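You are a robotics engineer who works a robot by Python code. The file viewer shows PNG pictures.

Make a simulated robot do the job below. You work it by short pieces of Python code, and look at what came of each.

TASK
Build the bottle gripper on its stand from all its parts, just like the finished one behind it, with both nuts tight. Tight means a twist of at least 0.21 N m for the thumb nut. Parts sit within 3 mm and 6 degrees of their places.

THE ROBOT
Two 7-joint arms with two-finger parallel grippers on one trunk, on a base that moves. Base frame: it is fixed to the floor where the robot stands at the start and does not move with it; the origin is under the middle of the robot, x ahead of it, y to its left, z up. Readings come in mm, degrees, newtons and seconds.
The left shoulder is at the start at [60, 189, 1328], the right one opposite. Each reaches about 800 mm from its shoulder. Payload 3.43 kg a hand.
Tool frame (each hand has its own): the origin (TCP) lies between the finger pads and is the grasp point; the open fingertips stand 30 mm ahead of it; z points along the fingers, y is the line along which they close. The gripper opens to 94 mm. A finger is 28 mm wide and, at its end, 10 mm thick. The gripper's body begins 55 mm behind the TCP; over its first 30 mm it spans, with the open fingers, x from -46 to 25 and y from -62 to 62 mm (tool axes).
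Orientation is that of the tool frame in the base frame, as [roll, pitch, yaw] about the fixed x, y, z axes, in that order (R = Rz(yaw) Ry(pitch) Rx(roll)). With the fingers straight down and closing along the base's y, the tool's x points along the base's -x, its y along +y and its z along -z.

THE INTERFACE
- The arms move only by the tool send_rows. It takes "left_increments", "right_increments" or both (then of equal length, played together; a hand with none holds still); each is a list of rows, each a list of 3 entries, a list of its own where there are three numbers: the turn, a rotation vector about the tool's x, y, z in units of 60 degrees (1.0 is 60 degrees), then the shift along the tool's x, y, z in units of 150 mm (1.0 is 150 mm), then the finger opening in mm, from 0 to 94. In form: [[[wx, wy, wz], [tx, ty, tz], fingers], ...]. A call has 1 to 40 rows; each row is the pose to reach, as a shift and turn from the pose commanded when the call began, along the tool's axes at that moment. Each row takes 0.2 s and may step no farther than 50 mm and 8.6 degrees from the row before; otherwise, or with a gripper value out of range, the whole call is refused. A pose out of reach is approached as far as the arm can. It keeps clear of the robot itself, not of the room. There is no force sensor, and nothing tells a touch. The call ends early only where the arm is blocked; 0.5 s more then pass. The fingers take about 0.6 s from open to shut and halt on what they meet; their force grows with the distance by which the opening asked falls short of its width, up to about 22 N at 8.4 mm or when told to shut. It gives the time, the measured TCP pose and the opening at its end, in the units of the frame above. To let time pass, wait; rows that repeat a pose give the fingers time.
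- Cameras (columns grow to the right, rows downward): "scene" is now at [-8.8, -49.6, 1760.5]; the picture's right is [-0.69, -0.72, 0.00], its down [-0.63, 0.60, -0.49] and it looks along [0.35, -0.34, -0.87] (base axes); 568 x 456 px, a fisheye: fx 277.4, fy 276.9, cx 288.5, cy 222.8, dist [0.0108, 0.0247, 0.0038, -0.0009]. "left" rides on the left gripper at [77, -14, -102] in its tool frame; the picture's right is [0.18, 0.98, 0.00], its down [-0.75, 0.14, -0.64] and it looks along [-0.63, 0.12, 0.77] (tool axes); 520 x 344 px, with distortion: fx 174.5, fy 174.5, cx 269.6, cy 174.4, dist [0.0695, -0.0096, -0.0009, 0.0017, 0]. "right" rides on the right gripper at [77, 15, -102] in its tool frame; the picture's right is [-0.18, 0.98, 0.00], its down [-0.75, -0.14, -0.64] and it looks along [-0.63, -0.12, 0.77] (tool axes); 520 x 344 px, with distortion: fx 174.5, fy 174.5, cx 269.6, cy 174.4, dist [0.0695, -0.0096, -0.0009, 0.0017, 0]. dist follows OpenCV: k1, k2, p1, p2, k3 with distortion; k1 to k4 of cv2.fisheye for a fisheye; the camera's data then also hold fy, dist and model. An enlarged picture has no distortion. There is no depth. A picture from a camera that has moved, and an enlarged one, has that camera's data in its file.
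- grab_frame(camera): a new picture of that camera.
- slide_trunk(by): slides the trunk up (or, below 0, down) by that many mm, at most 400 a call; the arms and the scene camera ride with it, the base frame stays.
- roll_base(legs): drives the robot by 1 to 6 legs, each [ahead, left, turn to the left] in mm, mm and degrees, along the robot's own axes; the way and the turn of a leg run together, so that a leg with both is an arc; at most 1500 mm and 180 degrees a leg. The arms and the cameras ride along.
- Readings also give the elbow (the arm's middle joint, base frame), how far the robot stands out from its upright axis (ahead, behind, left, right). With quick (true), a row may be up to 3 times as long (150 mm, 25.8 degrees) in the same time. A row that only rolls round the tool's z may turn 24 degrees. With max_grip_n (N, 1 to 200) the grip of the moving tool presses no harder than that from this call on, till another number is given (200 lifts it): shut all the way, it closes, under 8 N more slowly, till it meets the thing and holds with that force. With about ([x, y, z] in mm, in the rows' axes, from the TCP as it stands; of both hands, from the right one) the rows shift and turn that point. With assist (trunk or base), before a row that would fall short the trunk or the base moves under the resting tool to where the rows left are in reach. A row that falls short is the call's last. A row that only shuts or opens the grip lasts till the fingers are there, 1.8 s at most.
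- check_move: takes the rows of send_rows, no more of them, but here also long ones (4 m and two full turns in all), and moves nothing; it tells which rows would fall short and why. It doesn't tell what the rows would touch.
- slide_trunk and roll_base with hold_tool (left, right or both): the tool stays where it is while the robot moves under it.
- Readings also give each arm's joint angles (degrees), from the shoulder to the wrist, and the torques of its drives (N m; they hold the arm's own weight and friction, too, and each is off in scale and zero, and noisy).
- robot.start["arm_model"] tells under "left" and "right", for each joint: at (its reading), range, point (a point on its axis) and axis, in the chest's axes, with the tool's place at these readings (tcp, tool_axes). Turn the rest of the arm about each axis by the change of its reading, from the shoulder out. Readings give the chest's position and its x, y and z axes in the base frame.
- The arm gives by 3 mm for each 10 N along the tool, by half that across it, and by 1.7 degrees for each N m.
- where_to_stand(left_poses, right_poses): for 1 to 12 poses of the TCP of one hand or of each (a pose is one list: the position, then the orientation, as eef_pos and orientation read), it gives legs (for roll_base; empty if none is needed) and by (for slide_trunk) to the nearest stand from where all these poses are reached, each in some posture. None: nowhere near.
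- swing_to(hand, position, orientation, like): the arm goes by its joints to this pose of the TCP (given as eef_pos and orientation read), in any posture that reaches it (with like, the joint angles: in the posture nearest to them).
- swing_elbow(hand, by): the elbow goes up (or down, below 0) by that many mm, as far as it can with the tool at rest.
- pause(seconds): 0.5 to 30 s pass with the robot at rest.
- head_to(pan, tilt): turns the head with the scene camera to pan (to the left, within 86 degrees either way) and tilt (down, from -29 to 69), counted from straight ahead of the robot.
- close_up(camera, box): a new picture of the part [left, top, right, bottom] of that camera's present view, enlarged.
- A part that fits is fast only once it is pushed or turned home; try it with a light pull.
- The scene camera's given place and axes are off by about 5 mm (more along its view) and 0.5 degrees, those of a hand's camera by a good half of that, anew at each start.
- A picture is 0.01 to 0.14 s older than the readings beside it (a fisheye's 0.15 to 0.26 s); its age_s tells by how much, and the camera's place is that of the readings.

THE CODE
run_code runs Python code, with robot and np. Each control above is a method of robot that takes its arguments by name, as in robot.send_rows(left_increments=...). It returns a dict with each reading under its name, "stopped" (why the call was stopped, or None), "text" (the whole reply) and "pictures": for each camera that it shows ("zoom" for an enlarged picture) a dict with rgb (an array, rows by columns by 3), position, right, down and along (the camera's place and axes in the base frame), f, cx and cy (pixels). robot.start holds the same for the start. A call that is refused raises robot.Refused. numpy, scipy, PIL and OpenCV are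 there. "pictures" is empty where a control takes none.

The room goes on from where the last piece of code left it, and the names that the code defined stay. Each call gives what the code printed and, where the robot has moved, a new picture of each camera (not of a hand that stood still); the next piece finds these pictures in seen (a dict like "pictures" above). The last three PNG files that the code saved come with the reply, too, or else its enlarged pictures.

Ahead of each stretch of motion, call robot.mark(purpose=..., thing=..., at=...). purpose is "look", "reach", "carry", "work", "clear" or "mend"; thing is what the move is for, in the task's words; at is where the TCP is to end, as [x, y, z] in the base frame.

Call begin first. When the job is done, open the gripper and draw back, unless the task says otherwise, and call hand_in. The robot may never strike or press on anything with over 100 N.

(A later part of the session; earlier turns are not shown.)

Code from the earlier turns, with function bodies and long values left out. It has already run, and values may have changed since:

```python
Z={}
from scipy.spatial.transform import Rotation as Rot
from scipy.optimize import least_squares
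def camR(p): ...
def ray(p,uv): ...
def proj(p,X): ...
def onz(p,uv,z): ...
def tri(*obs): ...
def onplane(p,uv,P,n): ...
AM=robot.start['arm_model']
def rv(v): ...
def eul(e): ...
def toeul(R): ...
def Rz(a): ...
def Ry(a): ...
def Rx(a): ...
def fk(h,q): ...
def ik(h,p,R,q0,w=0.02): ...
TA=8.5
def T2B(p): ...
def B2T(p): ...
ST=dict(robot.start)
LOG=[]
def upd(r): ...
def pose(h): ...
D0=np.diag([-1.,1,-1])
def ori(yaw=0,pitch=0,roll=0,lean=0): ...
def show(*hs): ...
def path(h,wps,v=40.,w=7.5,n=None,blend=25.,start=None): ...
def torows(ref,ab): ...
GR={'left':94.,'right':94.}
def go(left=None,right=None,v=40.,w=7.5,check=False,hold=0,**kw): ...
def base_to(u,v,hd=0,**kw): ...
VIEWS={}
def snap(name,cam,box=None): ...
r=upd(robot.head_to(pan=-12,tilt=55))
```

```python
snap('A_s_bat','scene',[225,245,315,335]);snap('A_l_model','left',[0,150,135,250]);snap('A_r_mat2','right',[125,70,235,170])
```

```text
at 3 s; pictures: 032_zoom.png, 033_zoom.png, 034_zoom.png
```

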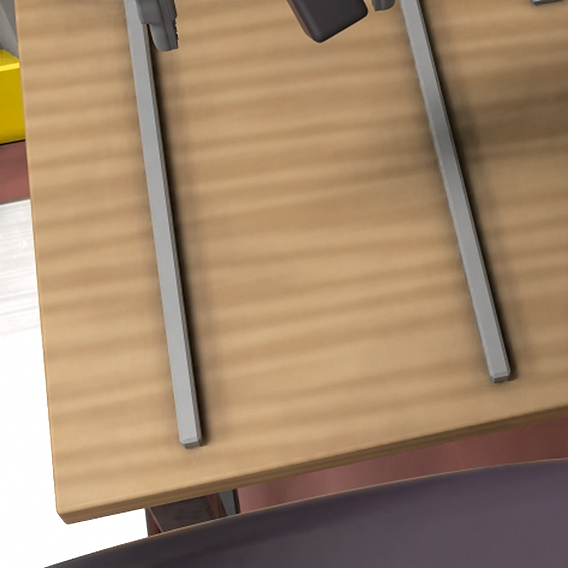

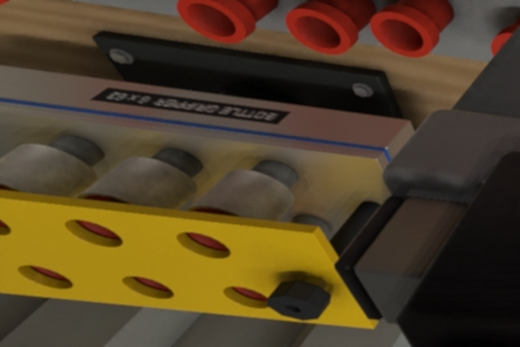

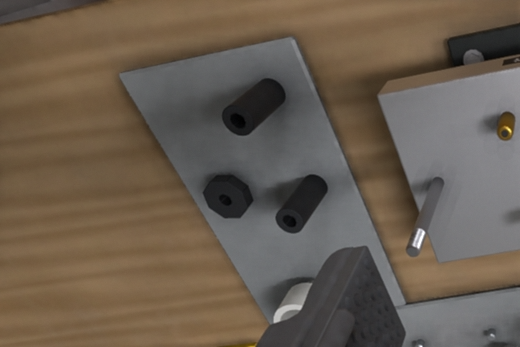

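```python
PAR={};SIG={};PRI={}
def par(name,val,sig=None):
    PAR[name]=np.atleast_1d(np.array(val,float));PRI[name]=PAR[name].copy()
    SIG[name]=np.ones(len(PAR[name]))*(1e3 if sig is None else np.array(sig,float))
par('cam_scene',np.zeros(6),[4,4,7,.4,.4,.4]);par('cam_left',np.zeros(6),[2.5]*3+[.3]*3);par('cam_right',np.zeros(6),[2.5]*3+[.3]*3)
def grp(p):
    g='g_%s_%.2f'%(p['cam'],p['st']['t'])
    if g not in PAR: par(g,np.zeros(6),[.6]*3+[.06]*3)
    return g
def cv(p,P=None):
    "view with calibrated pose"
    P=P or PAR
    if isinstance(p,str): p=VIEWS[p]
    g=grp(p);d=P['cam_'+p['cam']]+(P[g] if g in P else 0);R=camR(p);R2=R@rv(np.radians(d[3:]))
    q=dict(p);q['position']=np.array(p['position'])+R@d[:3];q['right'],q['down'],q['along']=R2.T;return q
def objpose(o,P):
    x=P[o];R=Rz(TA+x[3])
    if len(x)==6: R=R@Ry(x[4])@Rx(x[5])
    return T2B(x[:3]),R
par('dim',[63,57,135,110]) # pitch, half width, half length, stud offset
par('hts',[22,75,22])      # nipple, stud heights, body thickness
par('stand',[135,-520,900,0]);par('grey',[387,-166,850,0]);par('gask',[515,-220,837,0])
def lpt(name,P):
    p,W,L,e=P['dim'];hn,hs,hb=P['hts'];k=name[0]
    su={'N':-1,'F':1}.get(name[1],0);sv={'L':1,'M':0,'R':-1}[name[-1]]
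    if k=='c': return np.array([su*W,sv*L,0])
    if k=='b': return np.array([su*W,sv*L,-hb])
    if k=='h': return np.array([su*p/2,sv*p,0])
    if k=='n': return np.array([su*p/2,sv*p,hn])
    if k=='s': return np.array([0,sv*e,0])
    if k=='t': return np.array([0,sv*e,hs])
POBS=[]
def addp(view,obj,sig=1.2,**pts):
    grp(VIEWS[view]);POBS.append((view,obj,list(pts),np.array(list(pts.values()),float),sig))
addp('stand','stand',nNL=(251,356),nNM=(330,279),nNR=(407,206),nFL=(167,296),nFM=(247,222),nFR=(325,152),tL=(101,325),tR=(416,40),cFL=(46,388),cNL=(199,502),cNR=(532,175),cFR=(384,81),bNL=(210,526),bNR=(536,204))
addp('l1','stand',nNL=(235,119),nNM=(167,116),nNR=(98,112),nFL=(260,173),nFM=(201,170),nFR=(139,167),cNR=(19,68),cNL=(314,83))
addp('r1','stand',nNM=(365,133),nNR=(298,150),nFM=(377,181),nFR=(313,196),cNR=(215,133))
addp('A_s_stand','stand',nNL=(201,289),nNM=(307,268),nNR=(410,247),nFL=(164,192),nFM=(265,173),nFR=(366,155),tL=(108,203),tR=(516,125),cFL=(24,196),cNL=(84,378))
addp('A_r_stand','stand',nNR=(146,184),nNM=(251,165),nNL=(360,145),nFR=(169,277),nFM=(264,261),nFL=(362,245),tR=(55,301),tL=(495,228),cNR=(21,148),cNL=(483,55),cFR=(80,311))
addp('A_l_stand','stand',sig=2,nFL=(181,185),tL=(137,136),cFL=(436,279),bFL=(469,265))
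addp('leftp','grey',cFL=(92,399),cNL=(173,478),sL=(151,421),hFL=(185,354),hNL=(229,395),hFM=(248,304),hNM=(291,343))
addp('r2','grey',cNL=(397,120),sL=(353,166),hNL=(302,157),hNM=(235,172),hFL=(285,197),hFM=(222,210))
addp('A_s_pl','grey',cFL=(43,308),cNL=(57,464),cNR=(498,386),cFR=(457,239),sL=(81,378),sR=(447,315))
addp('A_l_pl','grey',cNL=(480,120),cFL=(427,249),sL=(422,185),hNL=(352,136),hNM=(252,121),hNR=(148,104),hFL=(331,207),hFM=(239,194),hFR=(144,180))
addp('A_r_pl','grey',cNL=(436,68),sL=(359,151),hNL=(287,124),hNM=(181,139),hFL=(251,199),hFM=(154,212))
addp('leftp','gask',cFR=(323,97),cNR=(397,157),sL=(128,302))
addp('r2','gask',sL=(253,241),hNL=(208,235),hFL=(200,265))
addp('A_s_pl','gask',cFR=(488,97),cNR=(527,225),sR=(479,163),hFR=(394,143),hNR=(412,210),sL=(143,218))
addp('A_l_pl','gask',hNR=(72,225),hNM=(158,236),hNL=(242,248))
EOBS={}
def pproj(q,X):
    if q.get('model'): return proj(q,X)
    c=(X-q['position'])@np.array([q['right'],q['down'],q['along']]).T
    return c[:,:2]/c[:,2:]*q['f']+[q['cx'],q['cy']]
def solve(free=None,pobs=None,eobs=None,verbose=True,extra=None):
    pobs=POBS if pobs is None else pobs;eobs=list(EOBS.values()) if eobs is None else eobs
    free=free or list(PAR);sz=[len(PAR[k]) for k in free];ix=np.r_[0,np.cumsum(sz)]
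    def unp(x):
        P=dict(PAR)
        for i,k in enumerate(free): P[k]=x[ix[i]:ix[i+1]]
        return P
    def res(x,split=False):
        P=unp(x);out=[];C={}
        for v,o,nm,uv,sg in pobs:
            if v not in C: C[v]=cv(v,P)
            t,R=objpose(o,P);out.append(((pproj(C[v],np.array([lpt(n,P) for n in nm])@R.T+t)-uv)/sg).ravel())
        for e in eobs:
            v=e['view']
            if v not in C: C[v]=cv(v,P)
            X=e['fn'](P,C[v])[0][e['idx']];r=((pproj(C[v],X)-e['uv'])*e['n']).sum(1)
            if not split: r=np.sign(r)*np.sqrt(np.log1p((r/0.8)**2))*0.8/e['sig']
            out.append(r)
        if split: return out
        if extra: out.append(np.atleast_1d(extra(P)))
        return np.concatenate(out+[(P[k]-PRI[k])/SIG[k] for k in free])
    s=least_squares(res,np.concatenate([PAR[k] for k in free]),method='lm',x_scale=1.0,max_nfev=3000,xtol=1e-6,ftol=1e-6)
    P=unp(s.x);sd=np.sqrt(np.diag(np.linalg.pinv(s.jac.T@s.jac)))
    for k in free: PAR[k]=P[k].copy()
    if verbose:
        for i,k in enumerate(free):
            if not k.startswith('g_') or verbose>1: print(k,PAR[k],'+-',sd[ix[i]:ix[i+1]])
        o=res(s.x,True);print('rms',[(a[0],round(float(np.sqrt(np.mean(r**2))),1)) for a,r in zip(pobs,o)],[(e['view'],len(r),round(float(np.median(np.abs(r))),2)) for e,r in zip(eobs,o[len(pobs):])])
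solve()
```

```text
cam_scene [ 0.62  3.28 14.61 -0.17 -0.25  0.2 ] +- [1.87 2.25 2.42 0.12 0.12 0.13]
cam_left [-1.81 -0.27  0.1  -0.08 -0.17 -0.38] +- [1.67 1.72 1.81 0.15 0.16 0.16]
cam_right [-1.48  0.7  -1.94 -0.13  0.21  0.14] +- [1.97 1.83 1.81 0.15 0.15 0.14]
dim [ 62.84  59.02 137.01 117.72] +- [0.27 0.28 0.54 0.49]
hts [25.43 91.82 27.43] +- [0.48 0.67 0.9 ]
stand [ 126.09 -510.41  888.27   -0.43] +- [2.07 2.16 2.37 0.16]
grey [ 387.85 -163.02  842.88   -0.41] +- [2.72 2.01 2.78 0.19]
gask [ 523.77 -216.3   823.46   -0.61] +- [3.37 2.32 3.04 0.24]
rms [('stand', 0.6), ('l1', 0.8), ('r1', 0.5), ('A_s_stand', 0.5), ('A_r_stand', 0.5), ('A_l_stand', 0.5), ('leftp', 0.5), ('r2', 0.3), ('A_s_pl', 0.6), ('A_l_pl', 0.3), ('A_r_pl', 0.4), ('leftp', 0.8), ('r2', 0.4), ('A_s_pl', 0.6), ('A_l_pl', 0.6)] []
at 3 s; pictures: none, as the robot has not moved
```

```python
SIG['dim'][0]=0.01;solve(verbose=False);print(PAR['dim'],PAR['hts'],PAR['stand'],PAR['grey'],PAR['gask'])
def Tz(v,uv,z): return B2T(onz(cv(v),uv,z))
def Ttri(*o):
    X,e=tri(*[(cv(v),uv) for v,uv in o]);return B2T(X).round(1),e
def zoomat(name,cam,X,half):
    "zoom on a table-frame point, half size in px"
    p=dict(robot.grab_frame(camera=cam)['pictures'][cam]);p['cam']=cam;p['st']=dict(ST)
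    c=proj(cv(p),T2B(X));H,W=p['rgb'].shape[:2];hx,hy=(half,half) if cam=='scene' else (half,half*344/520)
    return snap(name,cam,[max(0,c[0]-hx),max(0,c[1]-hy),min(W,c[0]+hx),min(H,c[1]+hy)])
print('table corner',Tz('A_s_bat',[(60,514),(568,406),(17,60)],821))
print('batten ends',Tz('A_s_bat',[(180,441),(201,438),(490,376),(510,372)],837))
print('batten far',Tz('A_s_pl',[(115,293),(385,247)],837))
print('table far',Tz('A_s_pl',[(357,90),(568,57),(0,300)],821))
print('display',Ttri(('A_r_pl',(485,192)),('r2',(456,158))),Ttri(('A_r_pl',(392,181)),('r2',(383,153))))
zoomat('A_r_bat','right',[15,-251,830],25);zoomat('A_l_gedge','left',[328,-70,840],25);zoomat('A_s_gk','scene',[465,-330,823],22)
```

```text
[ 63.    59.14 137.28 117.95] [25.47 91.96 27.48] [ 126.66 -511.19  887.57   -0.43] [ 389.01 -163.16  841.92   -0.4 ] [ 525.28 -216.55  822.42   -0.6 ]
table corner [[  -0.09    6.48  821.  ]
 [  -2.75 -285.03  821.  ]
 [ 290.46    7.98  821.  ]]
batten ends [[  20.4   -65.31  837.  ]
 [  19.54  -77.03  837.  ]
 [  18.83 -243.53  837.  ]
 [  18.62 -255.27  837.  ]]
batten far [[ 455.57  -73.1   837.  ]
 [ 454.85 -253.25  837.  ]]
table far [[ 612.67 -263.58  821.  ]
 [ 611.35 -421.24  821.  ]
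 [ 478.54    3.45  821.  ]]
display (array([552.7, 185.8, 742.6]), [0.5, 0.5]) (array([551. , 130.2, 715. ]), [2.3, 2.3])
at 3 s; pictures: 036_zoom.png, 038_zoom.png, 040_zoom.png
```

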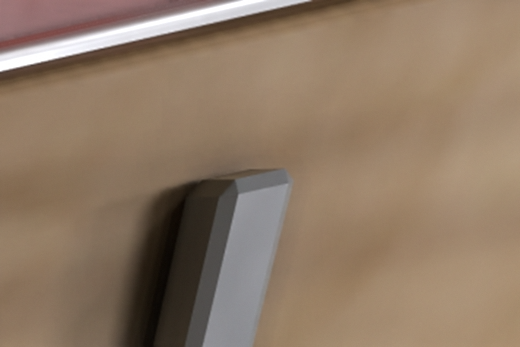

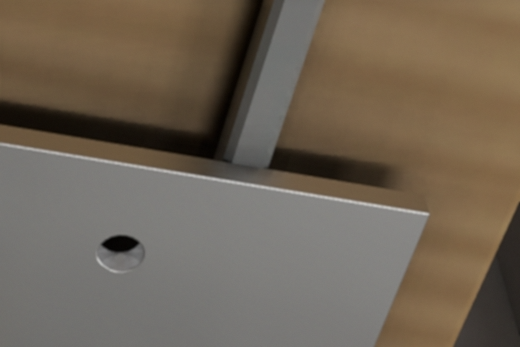

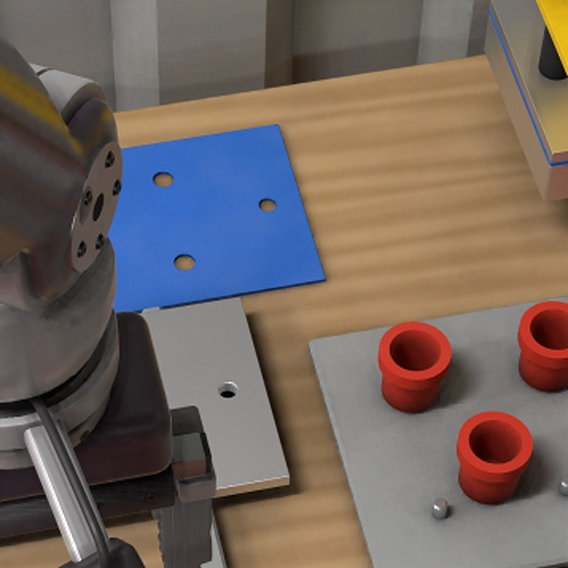

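```python
def vert(v,uv_top,uv_bot,ztop):
    q=cv(v);X=onz(q,uv_top,ztop);d=ray(q,uv_bot);o=q['position']
    t=((X-o)[:2]@d[:2])/(d[:2]@d[:2]);return ztop-(o+d*t)[2]
print('grey thick',vert('A_l_gedge',(429,213),(425,193),841.9))
print('gasket thick',vert('A_s_gk',(326,277.5),(325.5,281.5),822.4))
print('batten',Ttri(('A_r_bat',(237,194)),('A_s_bat',(509,370))),vert('A_r_bat',(235,181),(199,179),832))
print('grey hole',np.linalg.norm(np.diff(Tz('A_l_gedge',[(96,252),(145,256)],842),axis=0)))
print('gask holes',np.linalg.norm(np.diff(Tz('A_s_gk',[(174,264),(195,261)],822),axis=0)),np.linalg.norm(np.diff(Tz('A_s_gk',[(259,206),(277,204)],822),axis=0)))
print('nipple d',np.linalg.norm(np.diff(Tz('stand',[(244,369),(262,364)],903),axis=0)),'stud',np.linalg.norm(np.diff(Tz('stand',[(113,378),(128,372)],930),axis=0)))
def chestT(u0,v0,dz=0,hd=0):
    return T2B([u0,v0,1328+dz]),Rz(TA+hd)
def ikT(h,X,R,st,q0):
    c,Rc=chestT(*st);return ik(h,Rc.T@(T2B(X)-c),Rc.T@R,np.array(q0,float))
print(B2T(ST['chest position']))
qR=ST['right_joint angles'];qL=ST['left_joint angles']
for dz in(-150,-220,-280):
    st=(-268,-120,dz);print(dz)
    for X,R in[([410,-163,874],ori(0,30)),([60,-163,872],ori(0,0)),([505,-325,852],ori(0,40)),([505,-150,852],ori(0,40)),([505,-325,852],ori(0,45)),([505,-150,852],ori(0,45))]:
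        q,e=ikT('right',X,R,st,qR);print(' R',X,q.round(0),round(e,1))
    for rl in (90,-90):
        q,e=ikT('left',[480,60,822],ori(-25,90,rl),st,[0,60,20,50,0,-40,rl]);print(' L',rl,q.round(0),round(e,1))
```

```text
grey thick 8.350039407499366
gasket thick 3.609841424526053
batten (array([  20.5, -255.4,  834.1]), [0.2, 0.2]) 11.039716578262755
grey hole 12.865432331204973
gask holes 12.02773876972196 10.484872993699447
nipple d 9.91722414705466 stud 8.185594309069273
[-266.12 -120.39 1328.1 ]
-150
 R [410, -163, 874] [ -16.   80.   -4.   59.  155.  -18. -143.] 0.1
 R [60, -163, 872] [-28.  35.  30. 110.   2.   5.  26.] 0.1
 R [505, -325, 852] [  2. 107. -12.  20.   3.  24.  -4.] 11.8
 R [505, -150, 852] [ -15.  107.  -12.   20.  159.  -24. -150.] 28.8
 R [505, -325, 852] [  2. 108. -12.  20.   4.  19.  -5.] 4.0
 R [505, -150, 852] [ -15.  108.  -12.   20.  151.  -21. -142.] 21.8
 L 90 [  8. 124. -12.  20. 136.  47. 121.] 22.6
 L -90 [  8. 124. -12.  20. -44. -47. 121.] 22.6
-220
 R [410, -163, 874] [ -16.   69.   -3.   64.  159.  -22. -147.] 0.1
 R [60, -163, 872] [-28.  22.  29. 115.   0.  15.  28.] 0.0
 R [505, -325, 852] [ 2. 93. -8. 28.  3. 28. -4.] 0.1
 R [505, -150, 852] [ -15.  100.  -12.   20.  163.  -32. -154.] 14.9
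 R [505, -325, 852] [ 2. 86. -3. 38.  5. 14. -7.] 0.0
 R [505, -150, 852] [ -15.  101.  -12.   20.  158.  -28. -149.] 6.4
 L 90 [  9. 104.  15.   9. 133.  49. 125.] 0.0
 L -90 [  9. 106.  -2.  34. -42. -55. 117.] 0.1
-280
 R [410, -163, 874] [-16.  57.   7.  59. -16.  29.  28.] 0.0
 R [60, -163, 872] [-28.  14.  24. 118.   0.  25.  28.] 0.0
 R [505, -325, 852] [ 2. 81. -5. 36.  3. 28. -4.] 0.1
 R [505, -150, 852] [ -15.   93.  -12.   23.  163.  -37. -155.] 9.5
 R [505, -325, 852] [ 2. 76. -1. 44.  5. 16. -6.] 0.0
 R [505, -150, 852] [ -15.   91.  -11.   26.  159.  -32. -151.] 0.4
 L 90 [  9.  80.  35.  16. 135.  52. 122.] 0.0
 L -90 [  9.  87.   6.  49. -40. -59. 113.] 0.1
at 3 s; pictures: none, as the robot has not moved
```

```python
def chest(): return np.array(ST['chest position']),camR(dict(zip(('right','down','along'),ST['chest axes'])))
def qnow(h): return np.array(ST[h+'_joint angles'],float)
def ikB(h,p,R,q0=None,w=0.02):
    c,Rc=chest();return ik(h,Rc.T@(np.array(p)-c),Rc.T@R,qnow(h) if q0 is None else np.array(q0,float),w)
def jwps(h,p,R,like,g=None,n=12,delay=None):
    "waypoints from joint interpolation"
    c,Rc=chest();q1,e=ikB(h,p,R,like);q0=qnow(h);out=[]
    for a in np.linspace(0,1,n+1)[1:]:
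        aa=np.full(7,a)
        if delay:
            for j,(s0,s1) in delay.items(): aa[j]=np.clip((a-s0)/(s1-s0),0,1)
        t,Rt,_,_=fk(h,q0+aa*(q1-q0));out.append((c+Rc@t,Rc@Rt,None if g is None else GR[h]+a*(g-GR[h])))
    out[-1]=(np.array(p),R,g);print(h,'q1',q1.round(0),'err',round(e,1));return out
wl=jwps('left',T2B([355,95,1170]),ori(-25,90,90),[9,70,10,70,-35,-60,113],g=30,delay={4:(0.55,1)})
print([B2T(w[0]).round(0).tolist() for w in wl])
wr=[(T2B([480,-318,1190]),ori(0,42),94)]
r=go(left=wl,right=wr,check=True)
```

```text
left q1 [ 15.  26.  94.  17. 130.  54. 122.] err 19.7
[[162.0, -131.0, 1101.0], [178.0, -106.0, 1091.0], [190.0, -79.0, 1079.0], [199.0, -51.0, 1068.0], [205.0, -22.0, 1056.0], [206.0, 7.0, 1045.0], [203.0, 12.0, 1035.0], [216.0, -18.0, 1038.0], [250.0, -34.0, 1058.0], [296.0, -23.0, 1092.0], [339.0, 20.0, 1132.0], [355.0, 95.0, 1170.0]]
35 left hand would fall short: row 26, 27, 28, 29, 30, 31, 32, 33, 34, 35 (row 26: joint 6 at its end (1 is at the shoulder); short by 14.0 mm and 324.0 degrees; another posture of the arm reaches the last pose; with assist the robot looks for a place from which the rows are in reach)
at 3 s; pictures: scene
```

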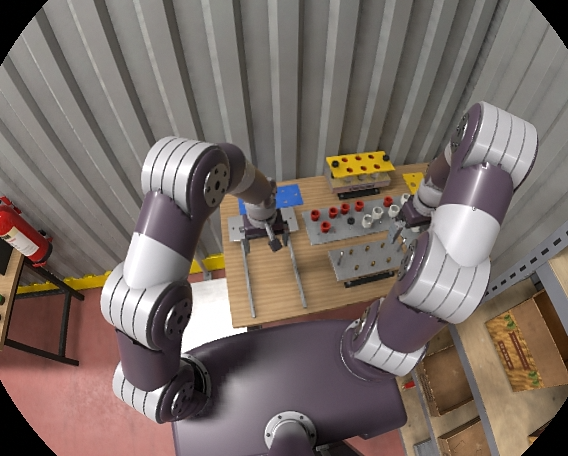

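```python
def ik(h,p,R,q0,w=0.02):
    rg=np.array(AM[h]['range']);q=np.clip(np.array(q0,float),rg[:,0]+1,rg[:,1]-1)
    for it in range(300):
        a,b,pts,ax=fk(h,q);e=np.r_[p-a,200*Rot.from_matrix(R@b.T).as_rotvec()]
        if np.linalg.norm(e)<0.02: break
        J=np.r_[np.cross(ax,a-pts).T,200*ax.T]*np.pi/180
        act=np.ones(7,bool)
        for k in range(3):
            Ja=J*act;dq=Ja.T@np.linalg.solve(Ja@Ja.T+0.02*np.eye(6),e)
            bad=((q<=rg[:,0]+1)&(dq<0))|((q>=rg[:,1]-1)&(dq>0))
            if not bad.any(): break
            act&=~bad
        dq*=min(1,4/(np.abs(dq).max()+1e-9));q=np.clip(q+dq,rg[:,0]+1,rg[:,1]-1)
    return q,np.linalg.norm(e)
wl=jwps('left',T2B([355,95,1170]),ori(-25,90,90),[9,55,20,90,-35,-70,113],g=30,delay={4:(0.5,1)})
print([B2T(w[0]).round(0).tolist() for w in wl])
r=go(left=wl,right=wr,check=True)
```

```text
left q1 [  29.   81.   -9.  141.  -62. -114.  171.] err 319.6
[[173.0, -127.0, 1087.0], [199.0, -97.0, 1066.0], [220.0, -62.0, 1049.0], [236.0, -24.0, 1038.0], [246.0, 15.0, 1030.0], [250.0, 56.0, 1027.0], [246.0, 67.0, 1028.0], [235.0, 69.0, 1036.0], [219.0, 67.0, 1051.0], [199.0, 64.0, 1075.0], [176.0, 67.0, 1107.0], [355.0, 95.0, 1170.0]]
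39 left hand would fall short: row 28, 29, 30, 31, 32, 33, 34, 35, 36, 37, 38, 39 (row 28: joint 7 at its end (1 is at the shoulder); short by 13.0 mm and 7.0 degrees; another posture of the arm reaches the last pose; with assist the robot looks for a place from which the rows are in reach)
at 3 s; pictures: scene
```

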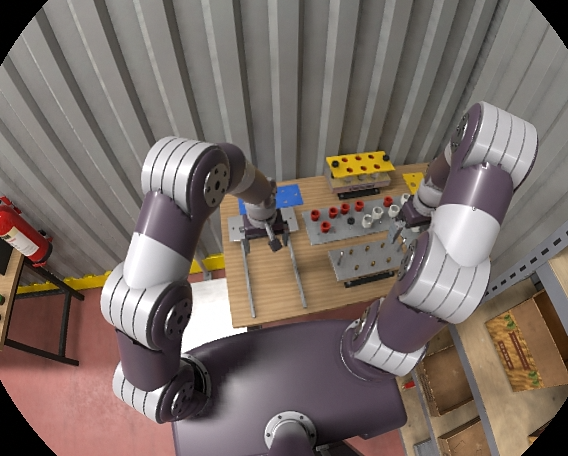

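```python
wl=jwps('left',T2B([355,95,1170]),ori(-25,90,90),[9,55,20,90,-35,-70,-60],g=30,delay={4:(0.45,1)})
print([B2T(w[0]).round(0).tolist() for w in wl])
r=go(left=wl,right=wr,check=True)
```

```text
left q1 [ 17.  55.  22.  89. -42. -79. -80.] err 0.0
[[183.0, -141.0, 1101.0], [222.0, -124.0, 1095.0], [259.0, -102.0, 1092.0], [293.0, -75.0, 1092.0], [323.0, -44.0, 1096.0], [347.0, -14.0, 1102.0], [365.0, 11.0, 1111.0], [376.0, 32.0, 1121.0], [380.0, 51.0, 1133.0], [378.0, 67.0, 1145.0], [370.0, 81.0, 1157.0], [355.0, 95.0, 1170.0]]
21 every row is in reach
at 3 s; pictures: scene
```

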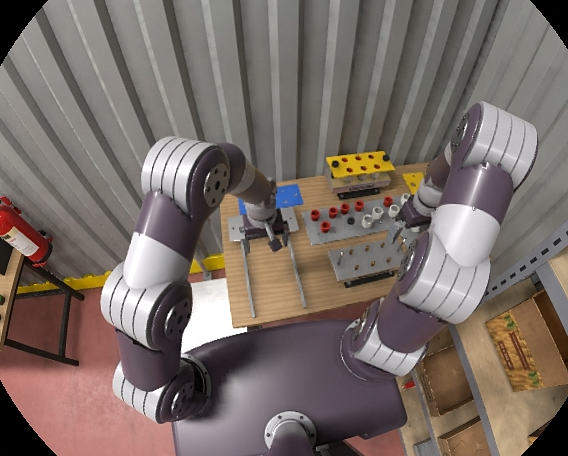

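```python
par('mod_y',[530,-520,965,0]);par('mod_g',[530,-520,898,0])
addp('model','mod_y',cNL=(204,379),cFL=(92,303),cNR=(488,169),cFR=(380,106),hNL=(257,301),hNM=(324,252),hNR=(388,206),hFL=(199,263),hFM=(266,216),hFR=(331,171))
addp('A_l_model','mod_y',sig=2,cNL=(316,233),cFL=(374,329),hNL=(204,244),hNM=(94,233),hFM=(148,287),hFR=(46,276))
addp('model','mod_g',cNL=(238,447),cFL=(134,370),cNR=(511,245))
addp('A_l_model','mod_g',sig=2,cNL=(378,161))
solve(free=['mod_y','mod_g'])
print(Tz('A_s_gk',[(414,346),(494,438)],857))
```

```text
mod_y [ 520.19 -614.01  965.62   -0.44] +- [0.84 0.57 0.65 0.17]
mod_g [ 515.42 -613.33  900.78   -1.89] +- [2.53 1.3  2.27 0.27]
rms [('stand', 0.6), ('l1', 0.8), ('r1', 0.5), ('A_s_stand', 0.5), ('A_r_stand', 0.5), ('A_l_stand', 0.5), ('leftp', 0.5), ('r2', 0.3), ('A_s_pl', 0.6), ('A_l_pl', 0.3), ('A_r_pl', 0.4), ('leftp', 0.8), ('r2', 0.4), ('A_s_pl', 0.6), ('A_l_pl', 0.6), ('model', 1.0), ('A_l_model', 0.7), ('model', 1.3), ('A_l_model', 1.0)] []
[[ 384.33 -380.86  857.  ]
 [ 318.83 -405.27  857.  ]]
at 3 s; pictures: none, as the robot has not moved
```

```python
robot.mark(purpose='reach',thing='gasket',at=T2B([508,-318,905]).tolist())
base_to(-243,-120)
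wl=jwps('left',T2B([375,95,1170]),ori(-25,90,90),[9,55,20,90,-35,-70,-60],g=30,delay={4:(0.45,1)})
r=go(left=wl,right=[(T2B([505,-318,1185]),ori(0,43),94)])
show()
if not r['stopped']:
    r=upd(robot.slide_trunk(by=-280));show();print(B2T(ST['chest position']),ST['stands out'])
```

```text
left q1 [ 17.  54.  23.  90. -43. -80. -81.] err 0.0
left T [ 373.6   97.8 1170.3] eul [90.   0.1 65. ] w 29.9 q [17.8, 26.9, 84.4, 35.6, -47.7, -66.4, -66.2] tau [1.86, -10.92, -10.1, -6.22, 0.22, -1.28, -0.04]
right T [ 503.2 -316.1 1188.7] eul [-179.7   43.1 -179.9] w 94.0 q [0.5, 62.2, -2.7, 62.3, 1.1, 14.7, -1.6] tau [-0.35, -24.81, -8.72, -5.48, -0.04, -0.58, -0.09]
left T [372.3  97.9 891.5] eul [90.   0.1 65. ] w 29.9 q [17.9, 27.3, 83.7, 36.0, -47.7, -66.6, -66.3] tau [1.78, -11.04, -9.97, -6.24, 0.24, -1.34, -0.08]
right T [ 503.8 -316.9  909. ] eul [-179.7   43.1 -179.9] w 94.0 q [0.6, 58.9, 5.2, 56.9, 1.2, 15.6, -1.8] tau [-0.32, -24.79, -8.95, -5.45, -0.01, -0.65, -0.07]
[-239.91 -119.55 1049.6 ] [777.0, 258.0, 365.0, 256.0]
at 14 s; pictures: scene, right, left
```

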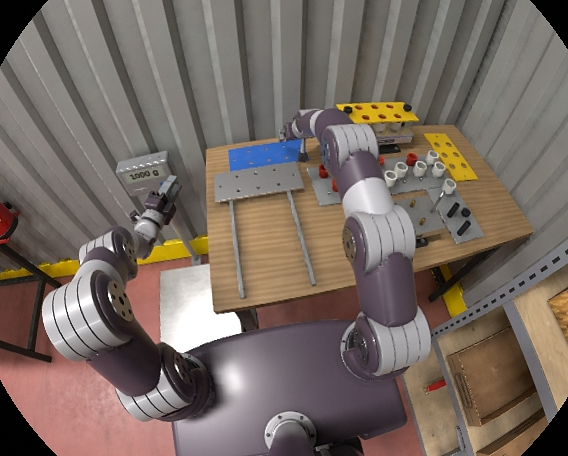

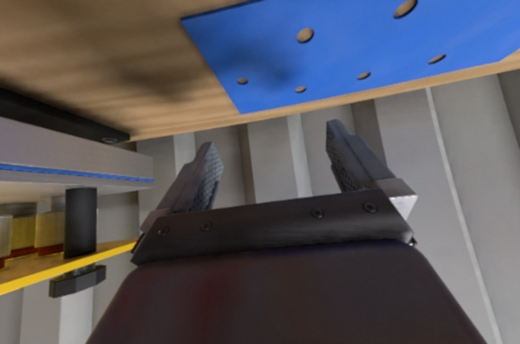

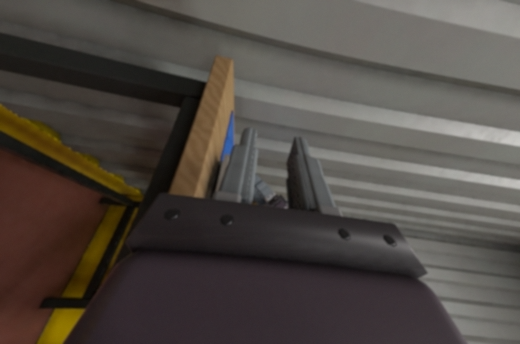

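```python
snap('B_r_gk','right',[170,0,350,120]);snap('B_s_pl','scene',[205,120,315,230]);snap('B_r_model','right',[0,130,170,310])
```

```text
at 14 s; pictures: 051_zoom.png, 052_zoom.png, 053_zoom.png
```

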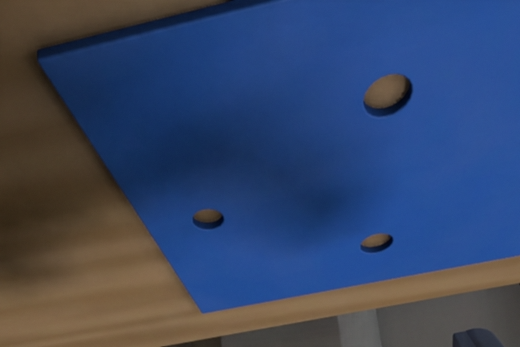

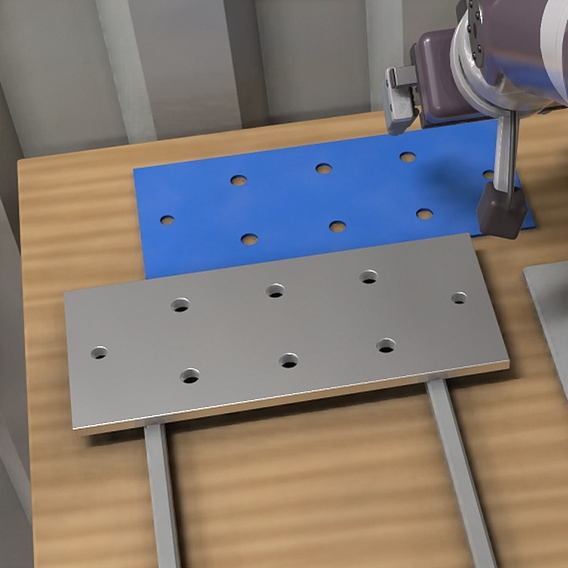

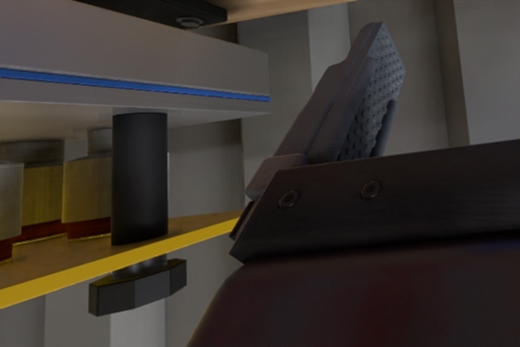

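```python
snap('B_s_yel','scene',[415,120,485,190]);snap('B_s_mat2','scene',[405,170,490,255]);snap('B_l_gk','left',[190,50,330,220])
```

```text
at 14 s; pictures: 054_zoom.png, 055_zoom.png, 056_zoom.png
```

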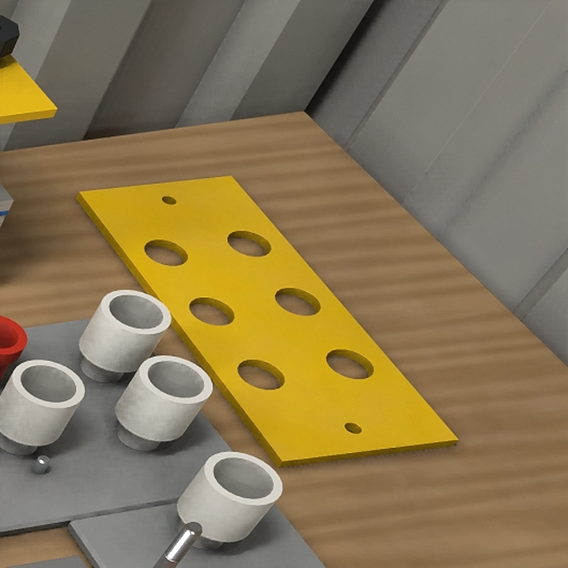

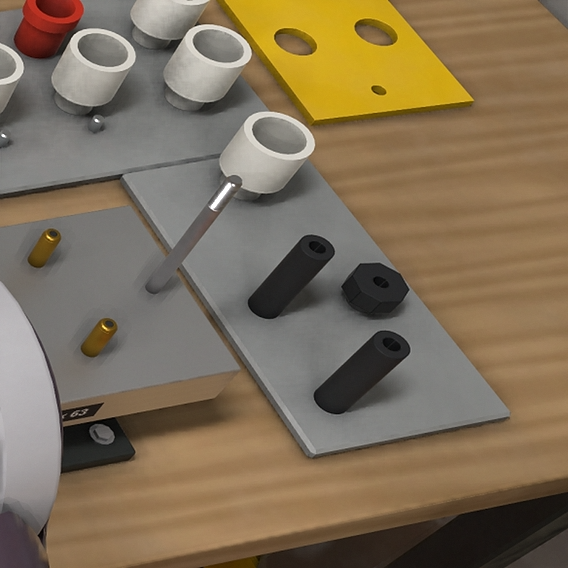

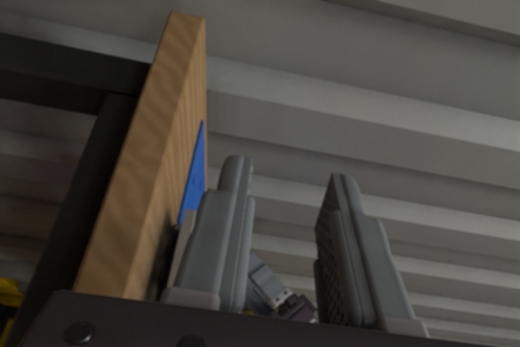

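```python
addp('B_r_gk','gask',sig=1.5,cNR=(39,58),cFR=(202,312),sR=(208,218.5),hNR=(388,95),hFR=(377,243))
addp('B_s_pl','gask',cFL=(134,168),sL=(167,219.5),hFL=(238.5,180),hFM=(323.5,168.5),hFR=(407.5,157),hNL=(249.5,239.5),hNM=(337.5,226.5),hNR=(424,214),cNR=(536,225))
addp('B_s_pl','grey',cFL=(64,292),cNL=(72,429),cNR=(510,360),cFR=(469,233),sL=(99,352.5),sR=(459,298),hFL=(180,304),hFM=(275,290),hFR=(368,276.5),hNL=(190,375.5),hNM=(289,360),hNR=(386,345))
addp('B_s_mat2','stand',nNR=(109,325),nFR=(52,234),tR=(233,182),cNR=(240,370),cFR=(136,206))
par('yel',[410,-940,826,90])
addp('B_s_yel','yel',cFL=(78,191),cNL=(232,176),cFR=(281,461),cNR=(458,440),sL=(169,200),sR=(353,428),hFL=(166,252.5),hFM=(212,311),hFR=(261,374.5),hNL=(249,243.5),hNM=(298,301.5),hNR=(350,364))
PAR['yel'][3]=-90
addp('parts','yel',cFL=(163,30),cFR=(398,178),cNR=(495,101),sR=(428,127),hFL=(246,50),hFM=(299,83),hFR=(353,118),hNM=(351,44.5),hNR=(405,77))
par('tip',[13.5,30],[0.7,0.7])
FOBS=[('fa',(298,46),1,-1),('fa',(299,157),-1,-1),('fb',(200,45),1,1),('fb',(160,133),-1,1),('r1',(68,63),1,-1),('r1',(98,131),-1,-1),('r1',(393,95),-1,1),('B_r_model',(383,22),1,-1),('B_r_model',(405,70),-1,-1)]
def fextra(P):
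    out=[]
    for v,uv,sx,sy in FOBS:
        p=VIEWS[v];h=p['cam'];st=p['st'];P2=dict(P);P2[grp(p)]=np.zeros(6)
        X=np.array(st[h+'_eef_pos'])+eul(st[h+'_orientation'])@[sx*P['tip'][0],sy*st[h+'_gripper_width']/2,P['tip'][1]]
        out.append((pproj(cv(p,P2),X[None])[0]-uv)/2.5)
    return np.concatenate(out)
solve(extra=fextra);print(fextra(PAR)*2.5)
print('gasket thick',vert('B_r_gk',(39,58),(38,50),PAR['gask'][2]),'yellow',vert('B_s_yel',(281,461),(279,467),PAR['yel'][2]))
```

```text
cam_scene [23.26 25.32  1.11  0.77 -0.88 -2.08] +- [1.09 1.26 1.13 0.08 0.07 0.08]
cam_left [ 2.86  1.36 -8.22  1.39 -0.92 -2.3 ] +- [0.46 0.63 0.82 0.12 0.1  0.1 ]
cam_right [-1.26 -1.86 -9.69 -0.51  0.07 -2.2 ] +- [0.49 0.68 0.84 0.12 0.08 0.1 ]
dim [ 62.99  53.27 140.51 118.92] +- [0.01 0.15 0.2  0.2 ]
hts [25.74 90.12 29.26] +- [0.41 0.5  0.85]
stand [ 117.86 -521.41  894.61    2.28] +- [0.75 0.58 1.   0.1 ]
grey [ 374.42 -164.29  831.63    2.42] +- [0.98 0.59 1.07 0.12]
gask [ 510.43 -212.76  816.96    1.95] +- [0.99 0.63 0.97 0.15]
mod_y [ 528.25 -621.    974.68    2.91] +- [1.62 1.09 1.43 0.2 ]
mod_g [ 513.56 -619.1   913.44    0.92] +- [2.91 1.64 2.55 0.29]
yel [  646.12 -1180.4    596.92   -64.22] +- [2.92 2.75 2.93 0.21]
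tip [14.02 30.05] +- [0.26 0.62]
rms [('stand', 6.1), ('l1', 4.0), ('r1', 3.2), ('A_s_stand', 3.1), ('A_r_stand', 3.1), ('A_l_stand', 4.2), ('leftp', 3.8), ('r2', 1.6), ('A_s_pl', 4.7), ('A_l_pl', 2.7), ('A_r_pl', 2.4), ('leftp', 5.9), ('r2', 2.1), ('A_s_pl', 3.4), ('A_l_pl', 2.9), ('model', 4.6), ('A_l_model', 4.2), ('model', 4.6), ('A_l_model', 4.3), ('B_r_gk', 5.8), ('B_s_pl', 3.9), ('B_s_pl', 3.3), ('B_s_mat2', 6.3), ('B_s_yel', 56.0), ('parts', 38.3)] []
[ 12.61   5.78   8.31   4.76 -16.28  11.66 -16.73   9.39  12.24  -0.81  10.16   2.01  -6.55   7.11  10.69  -0.61   8.02   0.16]
gasket thick 1.8656131472430388 yellow 5.946859303728729
at 14 s; pictures: none, as the robot has not moved
```

```python
for i,o in enumerate(POBS):
    if o[1]=='yel': POBS[i]=(o[0],o[1],[n if len(n)==2 else n[0]+{'N':'F','F':'N'}[n[1]]+n[2] for n in o[2]],o[3],o[4])
for k in PAR: PAR[k]=PRI[k].copy()
PAR['yel'][3]=-90
solve(extra=fextra);print(fextra(PAR)*2.5)
print('gasket thick',vert('B_r_gk',(39,58),(38,50),PAR['gask'][2]),'yellow',vert('B_s_yel',(281,461),(279,467),PAR['yel'][2]))
```

```text
cam_scene [ 0.01  2.76 14.59 -0.21 -0.23  0.17] +- [1.12 1.26 1.09 0.08 0.07 0.08]
cam_left [-1.21 -1.73  0.42 -0.12 -0.22 -0.44] +- [0.43 0.61 0.78 0.12 0.1  0.1 ]
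cam_right [-0.78  0.03 -2.64 -0.15  0.11  0.11] +- [0.47 0.66 0.81 0.12 0.08 0.09]
dim [ 63.    59.29 137.23 117.81] +- [0.01 0.15 0.19 0.2 ]
hts [25.09 91.31 27.44] +- [0.41 0.51 0.87]
stand [ 125.78 -510.6   888.16   -0.5 ] +- [0.72 0.56 0.99 0.1 ]
grey [ 388.28 -163.1   841.64   -0.43] +- [0.94 0.58 1.03 0.12]
gask [ 524.51 -216.64  822.18   -0.62] +- [0.96 0.63 0.96 0.15]
mod_y [ 518.43 -613.05  965.9    -0.44] +- [1.5  1.01 1.38 0.19]
mod_g [ 514.55 -612.83  900.43   -1.87] +- [2.77 1.53 2.53 0.28]
yel [ 404.45 -932.98  826.14  -93.25] +- [1.74 1.67 1.9  0.15]
tip [13.4  29.31] +- [0.25 0.62]
rms [('stand', 0.8), ('l1', 0.7), ('r1', 0.5), ('A_s_stand', 0.5), ('A_r_stand', 0.6), ('A_l_stand', 0.6), ('leftp', 0.6), ('r2', 0.3), ('A_s_pl', 0.5), ('A_l_pl', 0.3), ('A_r_pl', 0.4), ('leftp', 0.9), ('r2', 0.4), ('A_s_pl', 0.6), ('A_l_pl', 0.6), ('model', 0.9), ('A_l_model', 0.7), ('model', 1.3), ('A_l_model', 1.2), ('B_r_gk', 0.3), ('B_s_pl', 0.4), ('B_s_pl', 0.4), ('B_s_mat2', 1.6), ('B_s_yel', 0.5), ('parts', 0.6)] []
[ 1.09 -0.9   0.64  0.82  0.64 -0.87 -0.83 -1.71 -0.27  1.47  1.25  3.84 -3.47 -4.79  2.11  0.9   1.92  1.37]
gasket thick 1.863898646065536 yellow 4.409043553592255
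at 14 s; pictures: none, as the robot has not moved
```

```python
robot.mark(purpose='reach',thing='gasket',at=T2B([512,-313,851]).tolist())
Rp=ori(0,43,0,1.3)
r=go(right=[(T2B([512,-313,862]),Rp,94)],v=20);show('right')
r=go(right=[(T2B([512,-313,851]),Rp,94)],v=4);show('right')
snap('C_r','right',[160,70,400,230]);
```

```text
right T [ 510.7 -313.6  861.1] eul [178.1  43.1 178.7] w 94.0 q [0.7, 65.8, 5.6, 51.9, 7.8, 13.5, -7.4] tau [-0.18, -26.33, -8.91, -5.4, 0.01, -0.64, -0.08]
right T [ 511.6 -311.7  854. ] eul [177.9  43.2 178.7] w 94.0 q [0.7, 67.3, 5.6, 50.7, 8.4, 13.2, -7.9] tau [0.36, -22.91, -7.3, -4.4, -0.23, -0.48, -0.13]
at 17 s; pictures: scene, right, 059_zoom.png
```

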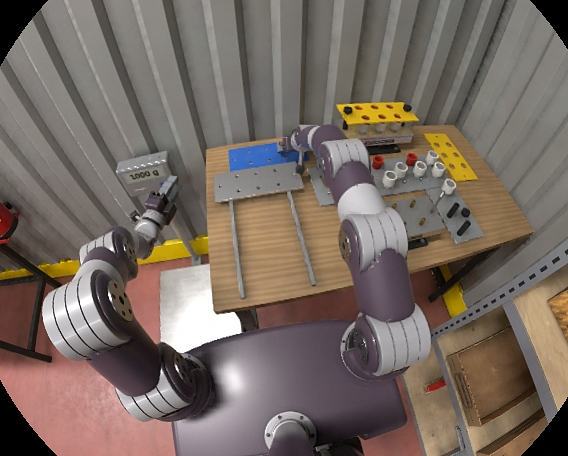

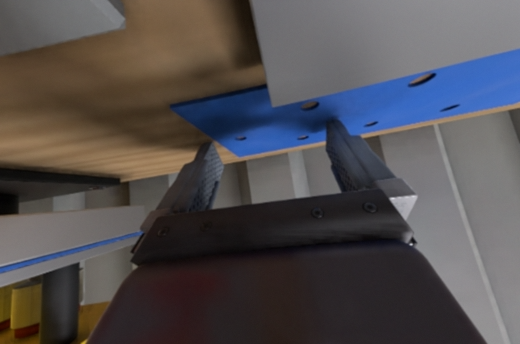

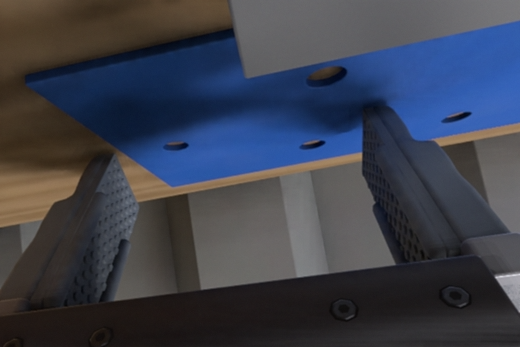

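```python
def jac(h,st=None,at=None):
    st=st or ST;q=np.array(st[h+'_joint angles']);t,R,pts,ax=fk(h,q);c,Rc=chest()
    X=t if at is None else t+R@at
    M=Rz(-TA)@Rc
    return M@np.cross(ax,(X-pts)/1000).T, M@ax.T
def dtau(h,a,b): return np.array(a[h+'_joint torques'])-np.array(b[h+'_joint torques'])
free=LOG[-2];d=-dtau('right',ST,free);W=1/np.array([.3,.3,.2,.15,.05,.05,.05])
Ja=jac('right',at=[13.5,-50,30])[0];Jb=jac('right',at=[13.5,50,30])[0];Jc=jac('right',at=[13.5,0,30])[0]
A=np.c_[Ja[2],Jb[2],Jc[0],Jc[1]];x=np.linalg.lstsq(A*W[:,None],d*W,rcond=None)[0];print('push finger, steer finger, Fu, Fv',x,d-A@x)
p,R=pose('right');print(B2T(p+R@[13.5,-50,30]),B2T(p+R@[13.5,50,30]))
c,Rc=chest();t,Rt,_,_=fk('right',qnow('right'));print(B2T(c+Rc@t))
print(Tz('C_r',(108,151),819.5),Tz('C_r',(368,103),822.2),Tz('C_r',[(25,81),(174,186)],822.2))
```

```text
push finger, steer finger, Fu, Fv [ 1.24  3.97 -3.32  0.92] [ 0.09 -0.51  0.33  0.05  0.05 -0.02 -0.06]
[ 522.46 -360.87  821.57] [ 522.22 -260.91  824.24]
[ 510.72 -311.11  854.63]
[ 520.95 -361.16  819.5 ] [ 518.04 -263.06  822.2 ] [[ 462.05 -352.84  822.2 ]
 [ 581.03 -353.55  822.2 ]]
at 17 s; pictures: none, as the robot has not moved
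```

```python
robot.mark(purpose='work',thing='gasket',at=T2B([512,-157,853]).tolist())
p,R=pose('right')
r=go(right=[(p+Rz(TA)@[0.5,65,-0.6],Rz(TA)@Rx(0.3)@Rz(-TA)@R,94)],v=14);show('right')
snap('D_s','scene',[195,120,315,220]);
```

```text
right T [ 513.7 -247.5  852.8] eul [177.8  43.5 178.4] w 94.0 q [-6.1, 68.6, 5.2, 48.6, -11.5, 14.4, 16.4] tau [-3.8, -20.07, -6.45, -3.5, 0.12, -0.04, -0.16]
at 18 s; pictures: scene, right, 062_zoom.png
```

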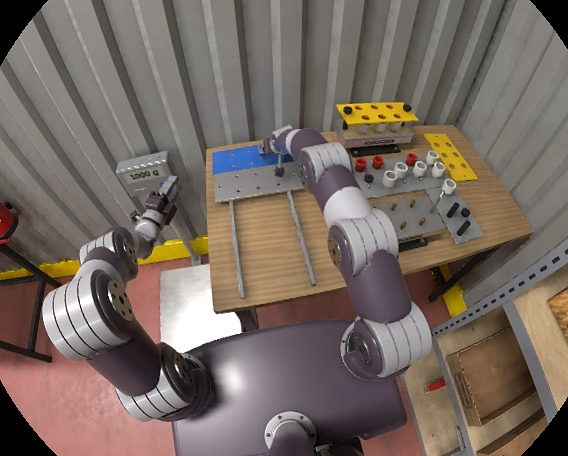

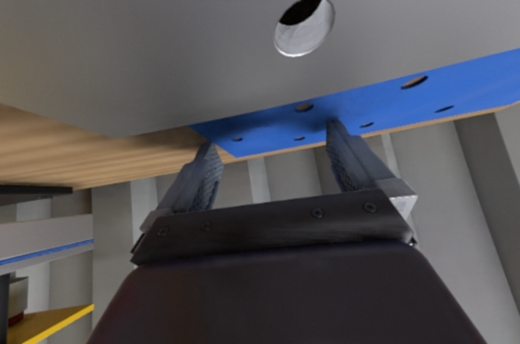

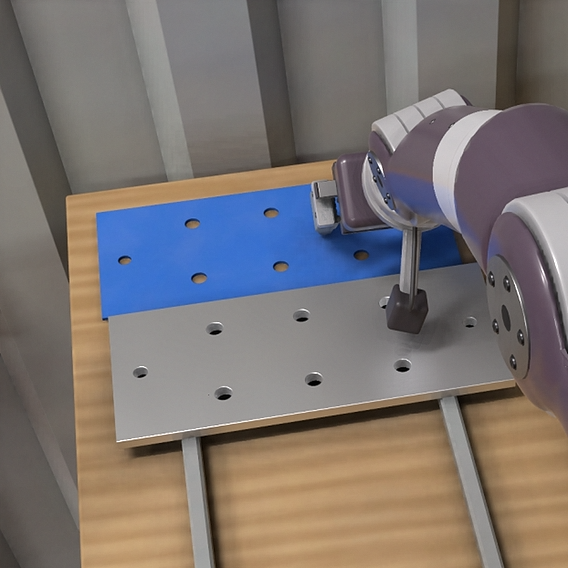

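```python
p,R=pose('right')
r=go(right=[(p+Rz(TA)@[0,96,0.8],R,94)],v=18);show('right')
snap('E_s','scene',[170,125,290,225]);snap('E_l','left',[170,40,330,200]);
```

```text
right T [ 513.7 -151.   852.9] eul [177.9  43.3 178.6] w 94.0 q [-15.7, 75.0, 3.2, 37.5, -24.2, 23.6, 34.7] tau [-3.79, -22.95, -6.92, -3.56, 0.13, -0.39, -0.11]
at 20 s; pictures: scene, right, 065_zoom.png, 066_zoom.png
```

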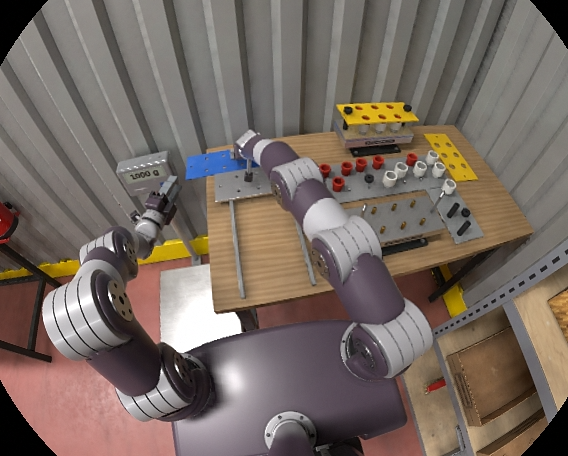

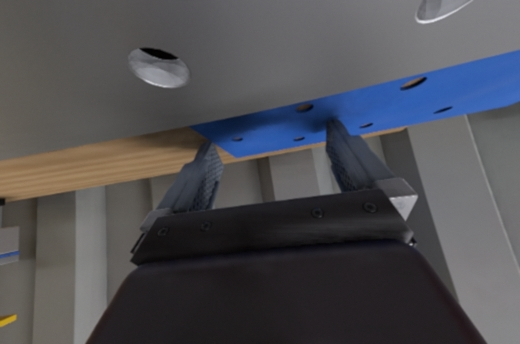

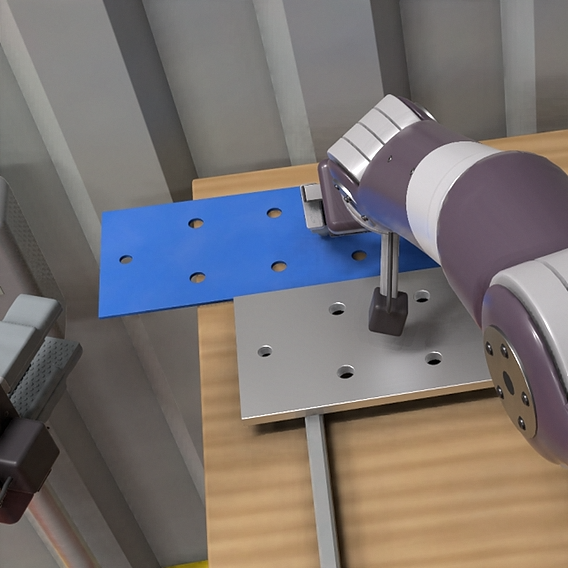

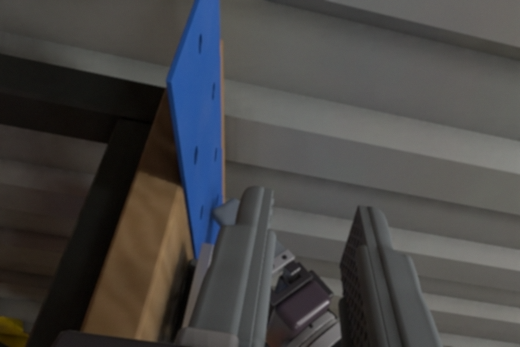

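```python
par('gask2',[524,-58,822.5,0],[50,50,0.7,20])
addp('E_s','gask2',cFL=(103,211),cNL=(98,317),sL=(125.5,259.5),hFL=(196,223),hFM=(275,213),hNL=(197.5,277.5),hNM=(279,266.5),hNR=(359,255))
addp('E_l','gask2',sig=2,cNL=(169,80),sL=(201,43),hNL=(196,154),hFL=(213,92),hFM=(216,155),hNM=(202,213))
addp('E_s','grey',cFL=(235,297),cNL=(241,419),sL=(264.5,351),hFL=(337,308.5),hNL=(346,371.5),hNM=(434,358),hFM=(423,296))
solve(extra=fextra,verbose=False);print({k:PAR[k] for k in('gask2','grey','stand','cam_left','cam_scene')})
print('table edge',Tz('E_s',[(193,181),(199,320),(206,500)],820))
tg,Rg=objpose('gask2',PAR)
Rl=ori(-25+PAR['gask2'][3],90,90);pl=tg+Rg@[-52,104,-1.3]
print(B2T(pl),ikB('left',pl,Rl))
pre=pl-Rl[:,2]*55
r=go(left=[(pre,Rl,30),(pl,Rl,30)],check=True)
```

```text
{'gask2': array([528.  , -59.47, 822.61,  -1.44]), 'grey': array([ 388.89, -163.  ,  842.04,   -0.46]), 'stand': array([ 126.3 , -510.63,  888.35,   -0.5 ]), 'cam_left': array([-1.27, -1.62,  0.42, -0.18, -0.23, -0.46]), 'cam_scene': array([-0.16,  2.28, 14.3 , -0.19, -0.26,  0.18])}
table edge [[616.76   3.79 820.  ]
 [454.08   5.05 820.  ]
 [283.15   6.9  820.  ]]
[478.62  45.8  821.31] (array([  8.26,  70.61,  50.23,  14.77, -43.9 , -54.78, -61.07]), np.float64(0.0035808369936926963))
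6 every row is in reach
at 20 s; pictures: scene
```

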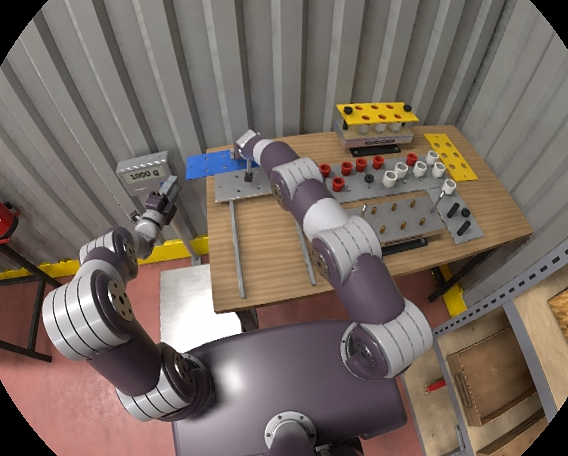

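```python
robot.mark(purpose='reach',thing='gasket',at=pl.tolist())
r=go(left=[(pre,Rl,26),(pl,Rl,22)],v=25);show('left')
snap('F_l','left',[215,90,335,210]);
```

```text
left T [478.7  45.5 819.2] eul [89.9 -0.3 63.5] w 22.9 q [8.4, 70.0, 50.7, 15.7, -43.6, -55.6, -61.9] tau [1.9, -15.06, -10.18, -7.12, 0.24, -1.24, -0.03]
at 22 s; pictures: scene, left, 071_zoom.png
```

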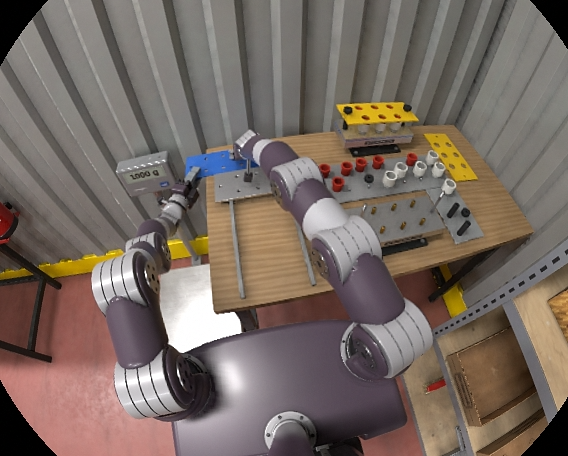

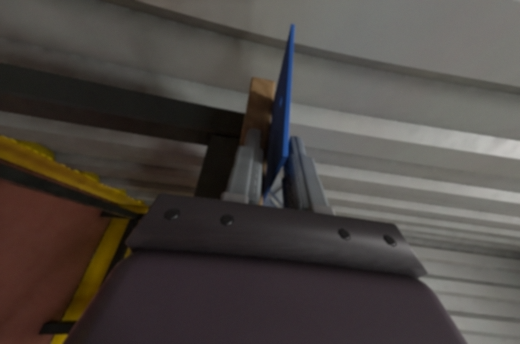

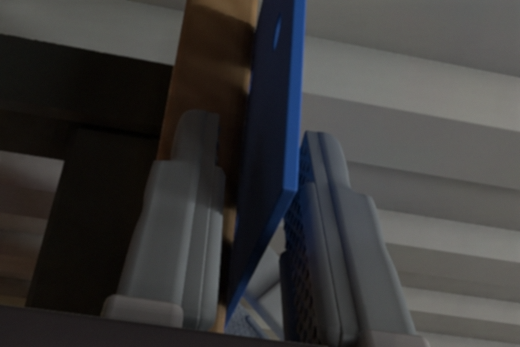

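```python
q=cv('F_l');Xc=tg+Rg@[-59.3,137.2,0];p,R=pose('left')
zs=[]
for uv in[(283,191),(298,191)]:
    d=ray(q,uv);t=((Xc-q['position'])[:2]@d[:2])/(d[:2]@d[:2]);X=q['position']+t*d;print(B2T(X),R.T@(X-p));zs.append(X[2]-p[2])
dz=float(np.clip(np.mean(zs),-3,4));print('dz',dz)
r=go(left=[(p+[0,0,dz],R,12)],v=10)
r=go(left=[(None,None,0)],hold=2);show()
```

```text
[472.22  79.21 820.95] [ 27.25   1.64 -20.81]
[472.6   79.43 823.74] [ 27.63   4.43 -20.56]
dz 3.1456067914369896
left T [477.8  46.1 823.2] eul [90.  -0.3 63.5] w 7.2 q [8.4, 69.3, 51.0, 16.0, -43.8, -55.4, -61.6] tau [2.11, -16.46, -10.97, -7.77, 0.44, -1.76, -0.06]
right T [ 512.8 -150.4  852.9] eul [177.6  43.3 178.7] w 94.0 q [-15.7, 74.4, 3.4, 38.2, -23.5, 23.1, 34.1] tau [-0.64, -22.85, -7.13, -3.47, -0.17, -0.35, -0.14]
at 24 s; pictures: scene, left
```

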